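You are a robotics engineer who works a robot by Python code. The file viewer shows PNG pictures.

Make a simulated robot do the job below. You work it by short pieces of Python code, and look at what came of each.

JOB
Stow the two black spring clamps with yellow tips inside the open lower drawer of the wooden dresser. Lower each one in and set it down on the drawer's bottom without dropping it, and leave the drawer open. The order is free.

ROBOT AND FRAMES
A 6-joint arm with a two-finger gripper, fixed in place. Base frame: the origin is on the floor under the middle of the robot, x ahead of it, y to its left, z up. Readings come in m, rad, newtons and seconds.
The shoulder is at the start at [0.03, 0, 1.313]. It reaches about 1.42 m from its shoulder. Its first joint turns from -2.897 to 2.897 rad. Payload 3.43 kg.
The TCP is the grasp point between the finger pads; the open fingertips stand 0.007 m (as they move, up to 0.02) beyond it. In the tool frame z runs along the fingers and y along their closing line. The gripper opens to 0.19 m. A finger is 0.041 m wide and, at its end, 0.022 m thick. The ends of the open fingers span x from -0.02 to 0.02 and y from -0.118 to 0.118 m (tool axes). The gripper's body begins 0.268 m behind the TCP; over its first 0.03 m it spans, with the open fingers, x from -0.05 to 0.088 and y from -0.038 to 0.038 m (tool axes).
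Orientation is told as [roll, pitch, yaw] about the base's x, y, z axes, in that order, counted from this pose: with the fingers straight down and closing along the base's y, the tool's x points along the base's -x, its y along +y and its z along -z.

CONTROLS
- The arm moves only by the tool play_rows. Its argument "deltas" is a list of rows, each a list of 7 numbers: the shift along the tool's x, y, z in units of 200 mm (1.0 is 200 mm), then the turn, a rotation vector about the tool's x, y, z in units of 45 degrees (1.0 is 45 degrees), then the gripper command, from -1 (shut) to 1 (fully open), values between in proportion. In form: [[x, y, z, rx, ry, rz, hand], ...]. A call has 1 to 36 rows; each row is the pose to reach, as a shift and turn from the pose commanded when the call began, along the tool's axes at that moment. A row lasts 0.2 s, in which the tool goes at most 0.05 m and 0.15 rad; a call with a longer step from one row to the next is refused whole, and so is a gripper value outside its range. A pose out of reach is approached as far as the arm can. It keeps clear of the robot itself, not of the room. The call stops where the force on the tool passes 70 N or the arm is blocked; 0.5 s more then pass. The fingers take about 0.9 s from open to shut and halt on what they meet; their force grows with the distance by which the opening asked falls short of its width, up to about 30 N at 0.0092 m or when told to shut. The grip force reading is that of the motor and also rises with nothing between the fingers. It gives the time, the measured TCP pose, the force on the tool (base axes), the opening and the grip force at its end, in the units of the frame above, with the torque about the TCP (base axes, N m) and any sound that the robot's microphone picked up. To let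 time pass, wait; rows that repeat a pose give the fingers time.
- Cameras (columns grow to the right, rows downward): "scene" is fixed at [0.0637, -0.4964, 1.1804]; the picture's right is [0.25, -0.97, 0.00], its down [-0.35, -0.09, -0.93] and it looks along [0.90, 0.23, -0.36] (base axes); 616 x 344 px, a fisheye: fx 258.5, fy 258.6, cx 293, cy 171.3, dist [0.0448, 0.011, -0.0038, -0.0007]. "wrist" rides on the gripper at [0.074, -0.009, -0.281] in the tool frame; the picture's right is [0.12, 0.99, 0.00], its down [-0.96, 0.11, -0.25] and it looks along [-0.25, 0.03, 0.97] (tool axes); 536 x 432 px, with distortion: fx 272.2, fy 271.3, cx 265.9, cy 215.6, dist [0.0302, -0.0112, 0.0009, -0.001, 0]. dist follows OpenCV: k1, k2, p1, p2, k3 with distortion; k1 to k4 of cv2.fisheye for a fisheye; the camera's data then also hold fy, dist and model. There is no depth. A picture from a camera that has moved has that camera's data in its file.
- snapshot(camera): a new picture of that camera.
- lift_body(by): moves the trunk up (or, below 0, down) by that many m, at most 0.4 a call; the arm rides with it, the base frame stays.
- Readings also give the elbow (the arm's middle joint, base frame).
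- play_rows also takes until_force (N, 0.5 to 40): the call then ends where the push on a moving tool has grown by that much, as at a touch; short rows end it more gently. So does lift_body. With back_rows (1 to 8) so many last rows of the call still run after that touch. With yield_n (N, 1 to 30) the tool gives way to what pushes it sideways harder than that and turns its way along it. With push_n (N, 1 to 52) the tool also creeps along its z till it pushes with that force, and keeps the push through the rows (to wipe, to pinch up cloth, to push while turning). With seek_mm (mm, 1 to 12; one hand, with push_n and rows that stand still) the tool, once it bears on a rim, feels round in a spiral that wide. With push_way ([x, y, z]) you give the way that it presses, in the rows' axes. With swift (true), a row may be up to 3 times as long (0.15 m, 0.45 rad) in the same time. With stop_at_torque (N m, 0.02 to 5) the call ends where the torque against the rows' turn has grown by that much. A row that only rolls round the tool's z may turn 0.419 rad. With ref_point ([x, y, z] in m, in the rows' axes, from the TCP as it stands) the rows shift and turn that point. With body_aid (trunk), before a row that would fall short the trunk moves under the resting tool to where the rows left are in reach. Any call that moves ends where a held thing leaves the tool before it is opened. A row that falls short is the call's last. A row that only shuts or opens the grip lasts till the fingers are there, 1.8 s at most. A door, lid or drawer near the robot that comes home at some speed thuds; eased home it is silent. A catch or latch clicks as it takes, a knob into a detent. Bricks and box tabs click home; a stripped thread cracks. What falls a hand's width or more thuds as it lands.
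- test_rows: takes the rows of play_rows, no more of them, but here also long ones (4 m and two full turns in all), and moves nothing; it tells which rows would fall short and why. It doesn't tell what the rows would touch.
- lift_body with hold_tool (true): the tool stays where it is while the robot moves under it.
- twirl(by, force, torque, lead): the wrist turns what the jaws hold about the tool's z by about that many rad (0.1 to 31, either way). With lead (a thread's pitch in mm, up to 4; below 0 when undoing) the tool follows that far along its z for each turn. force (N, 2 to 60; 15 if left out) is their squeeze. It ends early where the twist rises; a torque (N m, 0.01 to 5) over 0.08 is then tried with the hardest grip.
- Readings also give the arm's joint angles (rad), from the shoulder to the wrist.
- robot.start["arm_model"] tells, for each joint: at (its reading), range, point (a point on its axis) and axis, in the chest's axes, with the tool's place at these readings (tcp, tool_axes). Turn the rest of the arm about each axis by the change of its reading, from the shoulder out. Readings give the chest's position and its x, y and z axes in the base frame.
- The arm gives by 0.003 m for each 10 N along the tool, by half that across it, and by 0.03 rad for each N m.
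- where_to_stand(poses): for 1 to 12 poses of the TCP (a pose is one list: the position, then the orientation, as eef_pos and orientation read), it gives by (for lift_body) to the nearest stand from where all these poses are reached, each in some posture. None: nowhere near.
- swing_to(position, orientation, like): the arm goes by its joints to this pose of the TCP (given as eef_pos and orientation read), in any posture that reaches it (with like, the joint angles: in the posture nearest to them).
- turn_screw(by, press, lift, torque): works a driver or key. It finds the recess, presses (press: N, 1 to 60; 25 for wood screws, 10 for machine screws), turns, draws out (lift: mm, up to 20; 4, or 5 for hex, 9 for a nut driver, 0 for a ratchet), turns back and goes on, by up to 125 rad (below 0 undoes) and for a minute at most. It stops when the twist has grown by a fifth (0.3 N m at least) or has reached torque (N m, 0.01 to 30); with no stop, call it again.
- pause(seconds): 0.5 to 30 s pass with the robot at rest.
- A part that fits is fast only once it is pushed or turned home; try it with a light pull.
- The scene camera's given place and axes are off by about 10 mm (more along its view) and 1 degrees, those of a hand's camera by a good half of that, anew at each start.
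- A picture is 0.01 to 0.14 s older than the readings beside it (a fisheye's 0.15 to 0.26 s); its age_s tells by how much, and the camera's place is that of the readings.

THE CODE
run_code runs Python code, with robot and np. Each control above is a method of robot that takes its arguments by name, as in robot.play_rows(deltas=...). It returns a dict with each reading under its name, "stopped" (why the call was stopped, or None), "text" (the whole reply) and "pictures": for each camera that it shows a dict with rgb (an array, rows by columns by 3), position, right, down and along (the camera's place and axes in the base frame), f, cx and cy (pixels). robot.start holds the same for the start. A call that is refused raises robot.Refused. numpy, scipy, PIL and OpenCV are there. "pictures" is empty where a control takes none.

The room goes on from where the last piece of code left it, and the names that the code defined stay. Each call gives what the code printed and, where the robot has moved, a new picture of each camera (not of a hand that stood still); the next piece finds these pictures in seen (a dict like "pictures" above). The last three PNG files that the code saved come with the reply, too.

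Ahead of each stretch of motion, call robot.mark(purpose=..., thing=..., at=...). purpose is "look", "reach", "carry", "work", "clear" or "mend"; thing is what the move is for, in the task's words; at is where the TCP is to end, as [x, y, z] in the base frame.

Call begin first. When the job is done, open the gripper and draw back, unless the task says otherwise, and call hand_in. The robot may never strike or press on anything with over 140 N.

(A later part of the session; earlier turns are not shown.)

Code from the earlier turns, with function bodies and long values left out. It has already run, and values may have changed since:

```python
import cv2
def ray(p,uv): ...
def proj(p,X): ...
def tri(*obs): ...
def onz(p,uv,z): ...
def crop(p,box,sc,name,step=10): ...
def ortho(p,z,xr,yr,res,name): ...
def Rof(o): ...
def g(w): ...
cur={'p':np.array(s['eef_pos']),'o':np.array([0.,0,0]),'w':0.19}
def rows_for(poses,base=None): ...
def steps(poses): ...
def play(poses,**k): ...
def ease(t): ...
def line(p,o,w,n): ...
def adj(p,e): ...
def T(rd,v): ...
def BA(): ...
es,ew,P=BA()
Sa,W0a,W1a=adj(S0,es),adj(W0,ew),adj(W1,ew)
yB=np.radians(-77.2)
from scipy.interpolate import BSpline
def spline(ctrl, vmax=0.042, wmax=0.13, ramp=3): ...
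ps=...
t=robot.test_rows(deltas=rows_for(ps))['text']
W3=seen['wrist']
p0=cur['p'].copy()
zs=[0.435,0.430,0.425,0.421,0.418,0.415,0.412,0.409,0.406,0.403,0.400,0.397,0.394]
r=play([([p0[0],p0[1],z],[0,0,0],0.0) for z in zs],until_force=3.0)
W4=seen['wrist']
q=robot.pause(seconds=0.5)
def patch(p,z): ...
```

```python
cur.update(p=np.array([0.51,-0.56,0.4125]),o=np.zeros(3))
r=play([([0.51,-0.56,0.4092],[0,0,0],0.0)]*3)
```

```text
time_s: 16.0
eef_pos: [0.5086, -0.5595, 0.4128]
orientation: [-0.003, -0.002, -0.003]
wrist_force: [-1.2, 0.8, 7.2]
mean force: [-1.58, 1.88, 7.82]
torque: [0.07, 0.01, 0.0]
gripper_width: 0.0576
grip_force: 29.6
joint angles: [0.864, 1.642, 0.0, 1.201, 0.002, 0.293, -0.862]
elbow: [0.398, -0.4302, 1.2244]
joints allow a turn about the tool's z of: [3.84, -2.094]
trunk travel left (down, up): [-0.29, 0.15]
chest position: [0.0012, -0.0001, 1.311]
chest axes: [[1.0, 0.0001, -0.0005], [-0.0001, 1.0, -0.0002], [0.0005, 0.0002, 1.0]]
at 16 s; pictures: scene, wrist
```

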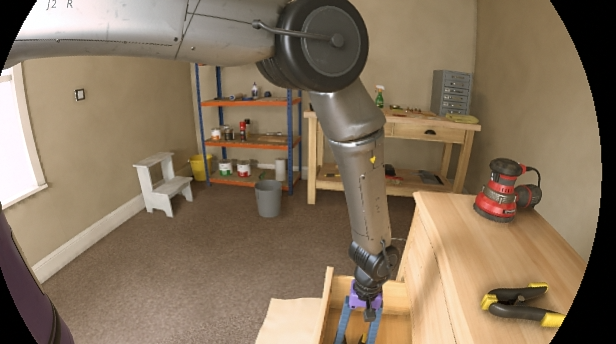

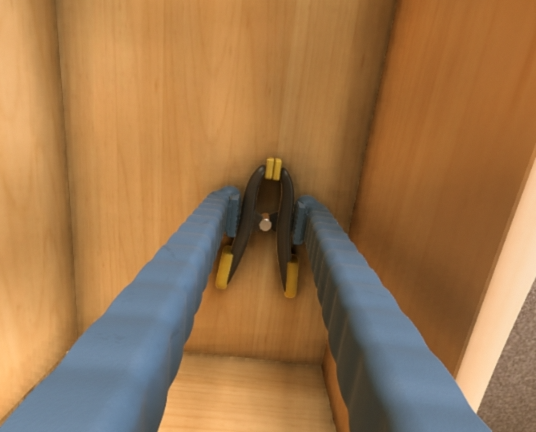

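```python
robot.mark(purpose="clear",thing="black spring clamp with yellow tips (far one)",at=[0.51,-0.56,0.41])
r=play([(cur['p'].copy(),[0,0,0],0.085)])
yA=np.radians(-92.7);gA=np.array([0.3377,-0.792,0.8845])
if r['gripper_width']>0.078:
    ps=spline([[0.51,-0.56,0.60,0,.085],[0.45,-0.56,0.80,yA*0.05,.085],[0.39,-0.56,0.975,yA*0.28,.085],[0.35,-0.69,0.985,yA*0.68,.09],[gA[0],gA[1],0.975,yA*0.99,.09],[gA[0],gA[1],0.95,yA,.09]])
    print(len(ps),steps(ps))
    for p,o,w in ps: print(p.round(3),np.degrees(o[2]).round())
    t=robot.test_rows(deltas=rows_for(ps))['text'];print(t)
    if 'every row' in t:
        robot.mark(purpose="reach",thing="black spring clamp with yellow tips (near one)",at=gA.tolist())
        r=play(ps)
```

```text
time_s: 17.4
eef_pos: [0.5088, -0.5607, 0.4127]
orientation: [-0.003, 0.001, -0.003]
wrist_force: [0.2, -0.7, -0.5]
mean force: [-0.2, -0.3, -0.05]
torque: [0.01, -0.04, 0.03]
gripper_width: 0.0848
grip_force: 0.1
joint angles: [0.864, 1.642, 0.0, 1.199, -0.003, 0.297, -0.855]
elbow: [0.3951, -0.4297, 1.2269]
joints allow a turn about the tool's z of: [3.84, -2.094]
trunk travel left (down, up): [-0.29, 0.15]
chest position: [0.0015, -0.0004, 1.311]
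chest axes: [[1.0, 0.0001, -0.0008], [-0.0001, 1.0, 0.0001], [0.0008, -0.0001, 1.0]]
27 (np.float64(0.04026982202154832), 0.1200736720476083)
[ 0.51  -0.56   0.416] -0.0
[ 0.51  -0.56   0.436] -0.0
[ 0.509 -0.56   0.47 ] -0.0
[ 0.508 -0.56   0.51 ] -0.0
[ 0.505 -0.56   0.55 ] -0.0
[ 0.501 -0.56   0.59 ] -1.0
[ 0.496 -0.56   0.63 ] -1.0
[ 0.488 -0.56   0.67 ] -2.0
[ 0.477 -0.56   0.708] -3.0
[ 0.466 -0.56   0.747] -4.0
[ 0.454 -0.56   0.785] -6.0
[ 0.441 -0.56   0.823] -9.0
[ 0.429 -0.56   0.861] -12.0
[ 0.416 -0.56   0.898] -17.0
[ 0.404 -0.565  0.931] -22.0
[ 0.392 -0.578  0.956] -28.0
[ 0.381 -0.595  0.972] -35.0
[ 0.373 -0.617  0.979] -42.0
[ 0.365 -0.641  0.981] -49.0
[ 0.359 -0.665  0.982] -56.0
[ 0.353 -0.689  0.982] -63.0
[ 0.348 -0.713  0.982] -70.0
[ 0.344 -0.738  0.98 ] -77.0
[ 0.341 -0.762  0.977] -83.0
[ 0.339 -0.781  0.969] -89.0
[ 0.338 -0.791  0.957] -92.0
[ 0.338 -0.792  0.95 ] -93.0
every row is in reach
time_s: 23.4
eef_pos: [0.3347, -0.7927, 0.9521]
orientation: [-0.002, 0.0, -1.616]
wrist_force: [-0.2, -0.3, 0.0]
torque: [-0.04, 0.04, 0.01]
gripper_width: 0.088
grip_force: 0.1
joint angles: [1.203, 0.948, 0.0, 1.314, 0.0, 0.878, 0.414]
elbow: [0.206, -0.4565, 1.6087]
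joints allow a turn about the tool's z of: [2.443, -3.316]
trunk travel left (down, up): [-0.29, 0.15]
chest position: [0.0012, -0.0005, 1.311]
chest axes: [[1.0, 0.0, -0.0006], [0.0, 1.0, 0.0002], [0.0006, -0.0002, 1.0]]
at 23 s; pictures: scene, wrist
```

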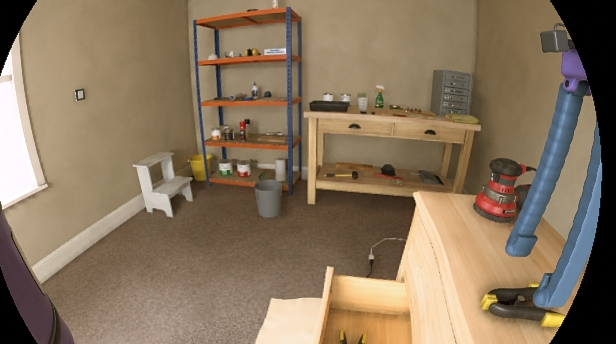

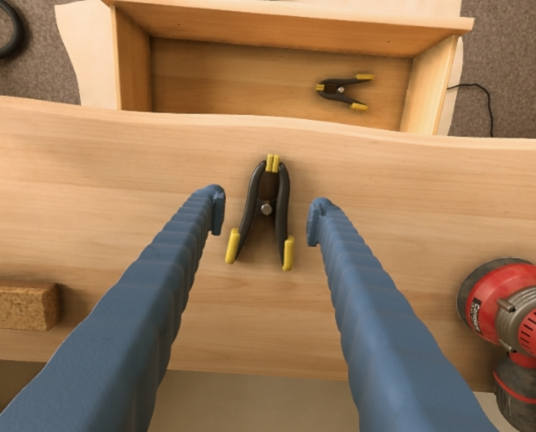

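```python
W5=adj(seen['wrist'],ew)
pv=onz(W5,(266.5,209),0.888);print(pv,onz(W5,(273.5,155),0.8896),'first clamp tip',onz(W5,(316,87),0.41))
if np.linalg.norm(pv[:2]-P['pivA'][:2])<0.005:
    p0=cur['p'].copy()
    r=play(line(gA,[0,0,yA],0.08,5))
    if not r['stopped'] and abs(r['wrist_force'][2])<4:
        r=play([(gA,[0,0,yA],0.0)])
```

```text
[ 0.3376 -0.7991  0.888 ] [ 0.3407 -0.7313  0.8896] first clamp tip [ 0.4533 -0.5571  0.41  ]
time_s: 25.0
eef_pos: [0.3372, -0.7919, 0.8847]
orientation: [-0.003, 0.003, -1.615]
wrist_force: [-0.2, -0.4, -0.5]
torque: [0.0, 0.02, 0.04]
gripper_width: 0.081
grip_force: 0.0
joint angles: [1.201, 1.028, 0.0, 1.314, -0.002, 0.803, 0.415]
elbow: [0.215, -0.4767, 1.5673]
joints allow a turn about the tool's z of: [2.443, -3.316]
trunk travel left (down, up): [-0.29, 0.15]
chest position: [0.0011, -0.0005, 1.311]
chest axes: [[1.0, 0.0, -0.0005], [0.0, 1.0, 0.0001], [0.0005, -0.0001, 1.0]]
time_s: 26.1
eef_pos: [0.3373, -0.7918, 0.885]
orientation: [-0.004, 0.001, -1.615]
wrist_force: [-0.2, 0.2, 1.1]
mean force: [-0.11, -0.02, 0.55]
torque: [0.0, -0.01, 0.01]
gripper_width: 0.0584
grip_force: 29.8
joint angles: [1.199, 1.028, 0.0, 1.314, -0.005, 0.803, 0.419]
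elbow: [0.2137, -0.4756, 1.5695]
joints allow a turn about the tool's z of: [2.443, -3.316]
trunk travel left (down, up): [-0.29, 0.15]
chest position: [0.0011, -0.0004, 1.311]
chest axes: [[1.0, 0.0, -0.0004], [0.0, 1.0, 0.0001], [0.0004, -0.0001, 1.0]]
at 26 s; pictures: scene, wrist
```

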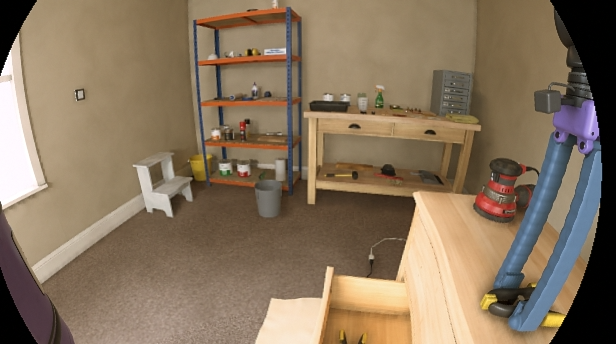

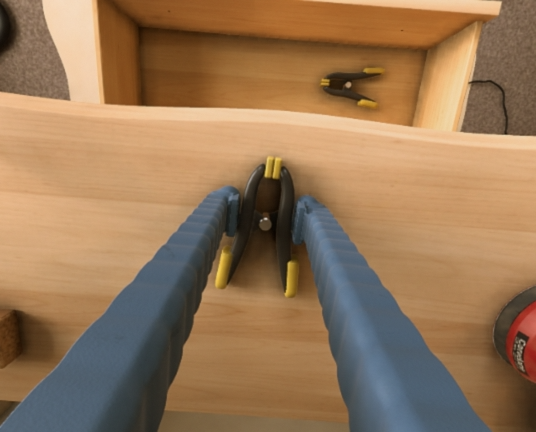

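```python
ps=spline([[gA[0],gA[1],0.96,yA,0],[0.325,-0.675,0.96,yA*0.6,0],[0.305,-0.56,0.95,yA*0.2,0],[0.30,-0.56,0.80,0,0],[0.30,-0.56,0.425,0,0]])
ps+=[(np.array([0.30,-0.56,z]),np.zeros(3),0.0) for z in (0.420,0.416,0.413,0.4105,0.4085)]
print(len(ps),steps(ps))
t=robot.test_rows(deltas=rows_for(ps))['text'];print(t)
if 'every row' in t:
    robot.mark(purpose="carry",thing="black spring clamp with yellow tips (near one)",at=[0.30,-0.56,0.41])
    r=play(ps)
```

```text
32 (np.float64(0.04076660151231379), 0.12357966039079349)
every row is in reach
time_s: 32.7
eef_pos: [0.2994, -0.5609, 0.4111]
orientation: [-0.003, 0.002, -0.002]
wrist_force: [-0.4, -0.1, 4.6]
torque: [-0.02, -0.06, 0.0]
gripper_width: 0.0584
grip_force: 29.8
joint angles: [1.124, 1.592, 0.0, 1.531, -0.047, 0.019, -1.075]
elbow: [0.2769, -0.5148, 1.2555]
joints allow a turn about the tool's z of: [5.76, -3.491]
trunk travel left (down, up): [-0.29, 0.15]
chest position: [0.001, -0.0003, 1.3111]
chest axes: [[1.0, 0.0, -0.0004], [0.0, 1.0, -0.0001], [0.0004, 0.0001, 1.0]]
at 33 s; pictures: scene, wrist
```

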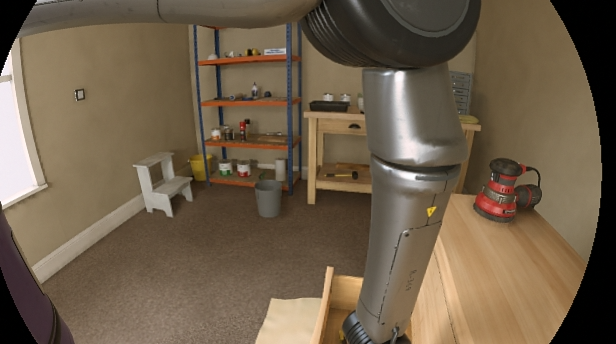

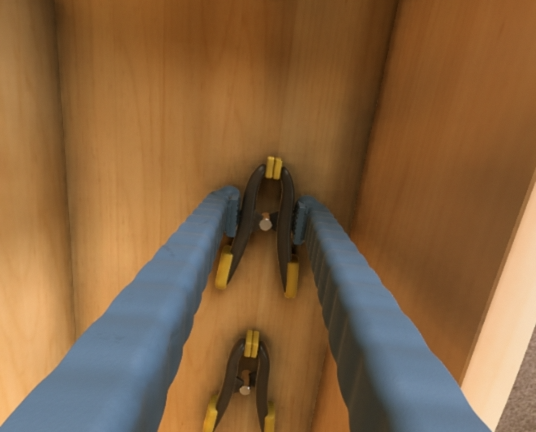

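```python
robot.mark(purpose="clear",thing="black spring clamp with yellow tips (near one)",at=[0.34,-0.55,0.92])
r=play([(cur['p'].copy(),[0,0,0],0.086)])
if r['gripper_width']>0.078:
    ps=spline([[0.30,-0.56,0.60,0,.086],[0.30,-0.56,0.72,0,.086],[0.34,-0.55,0.92,0,.12]])
    t=robot.test_rows(deltas=rows_for(ps))['text'];print(t,steps(ps))
    if 'every row' in t: r=play(ps)
```

```text
time_s: 33.7
eef_pos: [0.2998, -0.5609, 0.4109]
orientation: [-0.001, 0.002, -0.002]
wrist_force: [0.6, 0.9, 1.0]
mean force: [-0.03, -0.27, 0.48]
torque: [0.02, -0.01, 0.01]
gripper_width: 0.0858
grip_force: 0.1
joint angles: [1.122, 1.592, 0.0, 1.531, -0.056, 0.021, -1.065]
elbow: [0.2754, -0.5113, 1.2547]
joints allow a turn about the tool's z of: [5.76, -3.491]
trunk travel left (down, up): [-0.29, 0.15]
chest position: [0.0012, -0.0005, 1.311]
chest axes: [[1.0, 0.0, -0.0005], [0.0, 1.0, 0.0001], [0.0005, -0.0001, 1.0]]
every row is in reach (np.float64(0.0396172323384969), 0.0)
time_s: 37.4
eef_pos: [0.3406, -0.5503, 0.9216]
orientation: [0.0, 0.0, -0.001]
wrist_force: [-0.1, 0.0, -0.1]
torque: [-0.02, -0.01, 0.02]
gripper_width: 0.1185
grip_force: 0.0
joint angles: [1.059, 0.724, 0.0, 1.99, 0.003, 0.428, -1.059]
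elbow: [0.2298, -0.3566, 1.712]
joints allow a turn about the tool's z of: [4.014, -1.92]
trunk travel left (down, up): [-0.29, 0.15]
chest position: [0.0012, -0.0003, 1.311]
chest axes: [[1.0, 0.0, -0.0005], [0.0, 1.0, 0.0], [0.0005, 0.0, 1.0]]
at 37 s; pictures: scene, wrist
```

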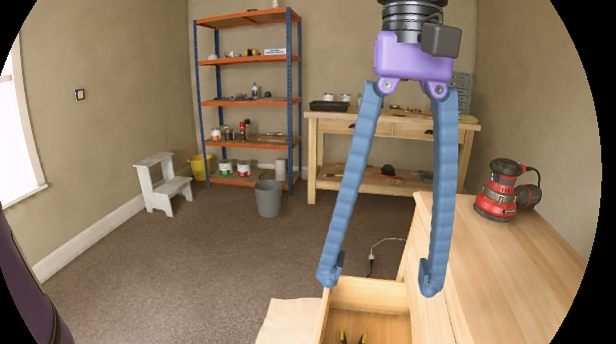

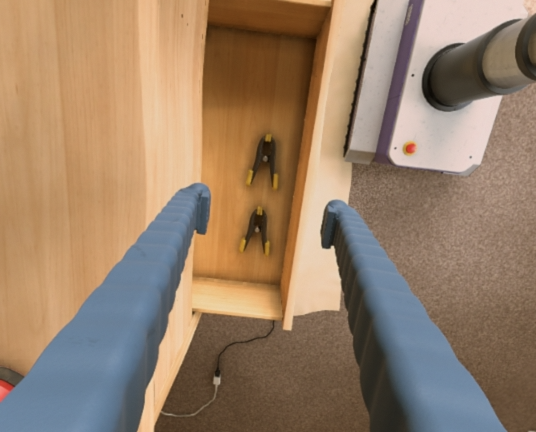

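Request:
hand_in()

```text
Handed in.
```

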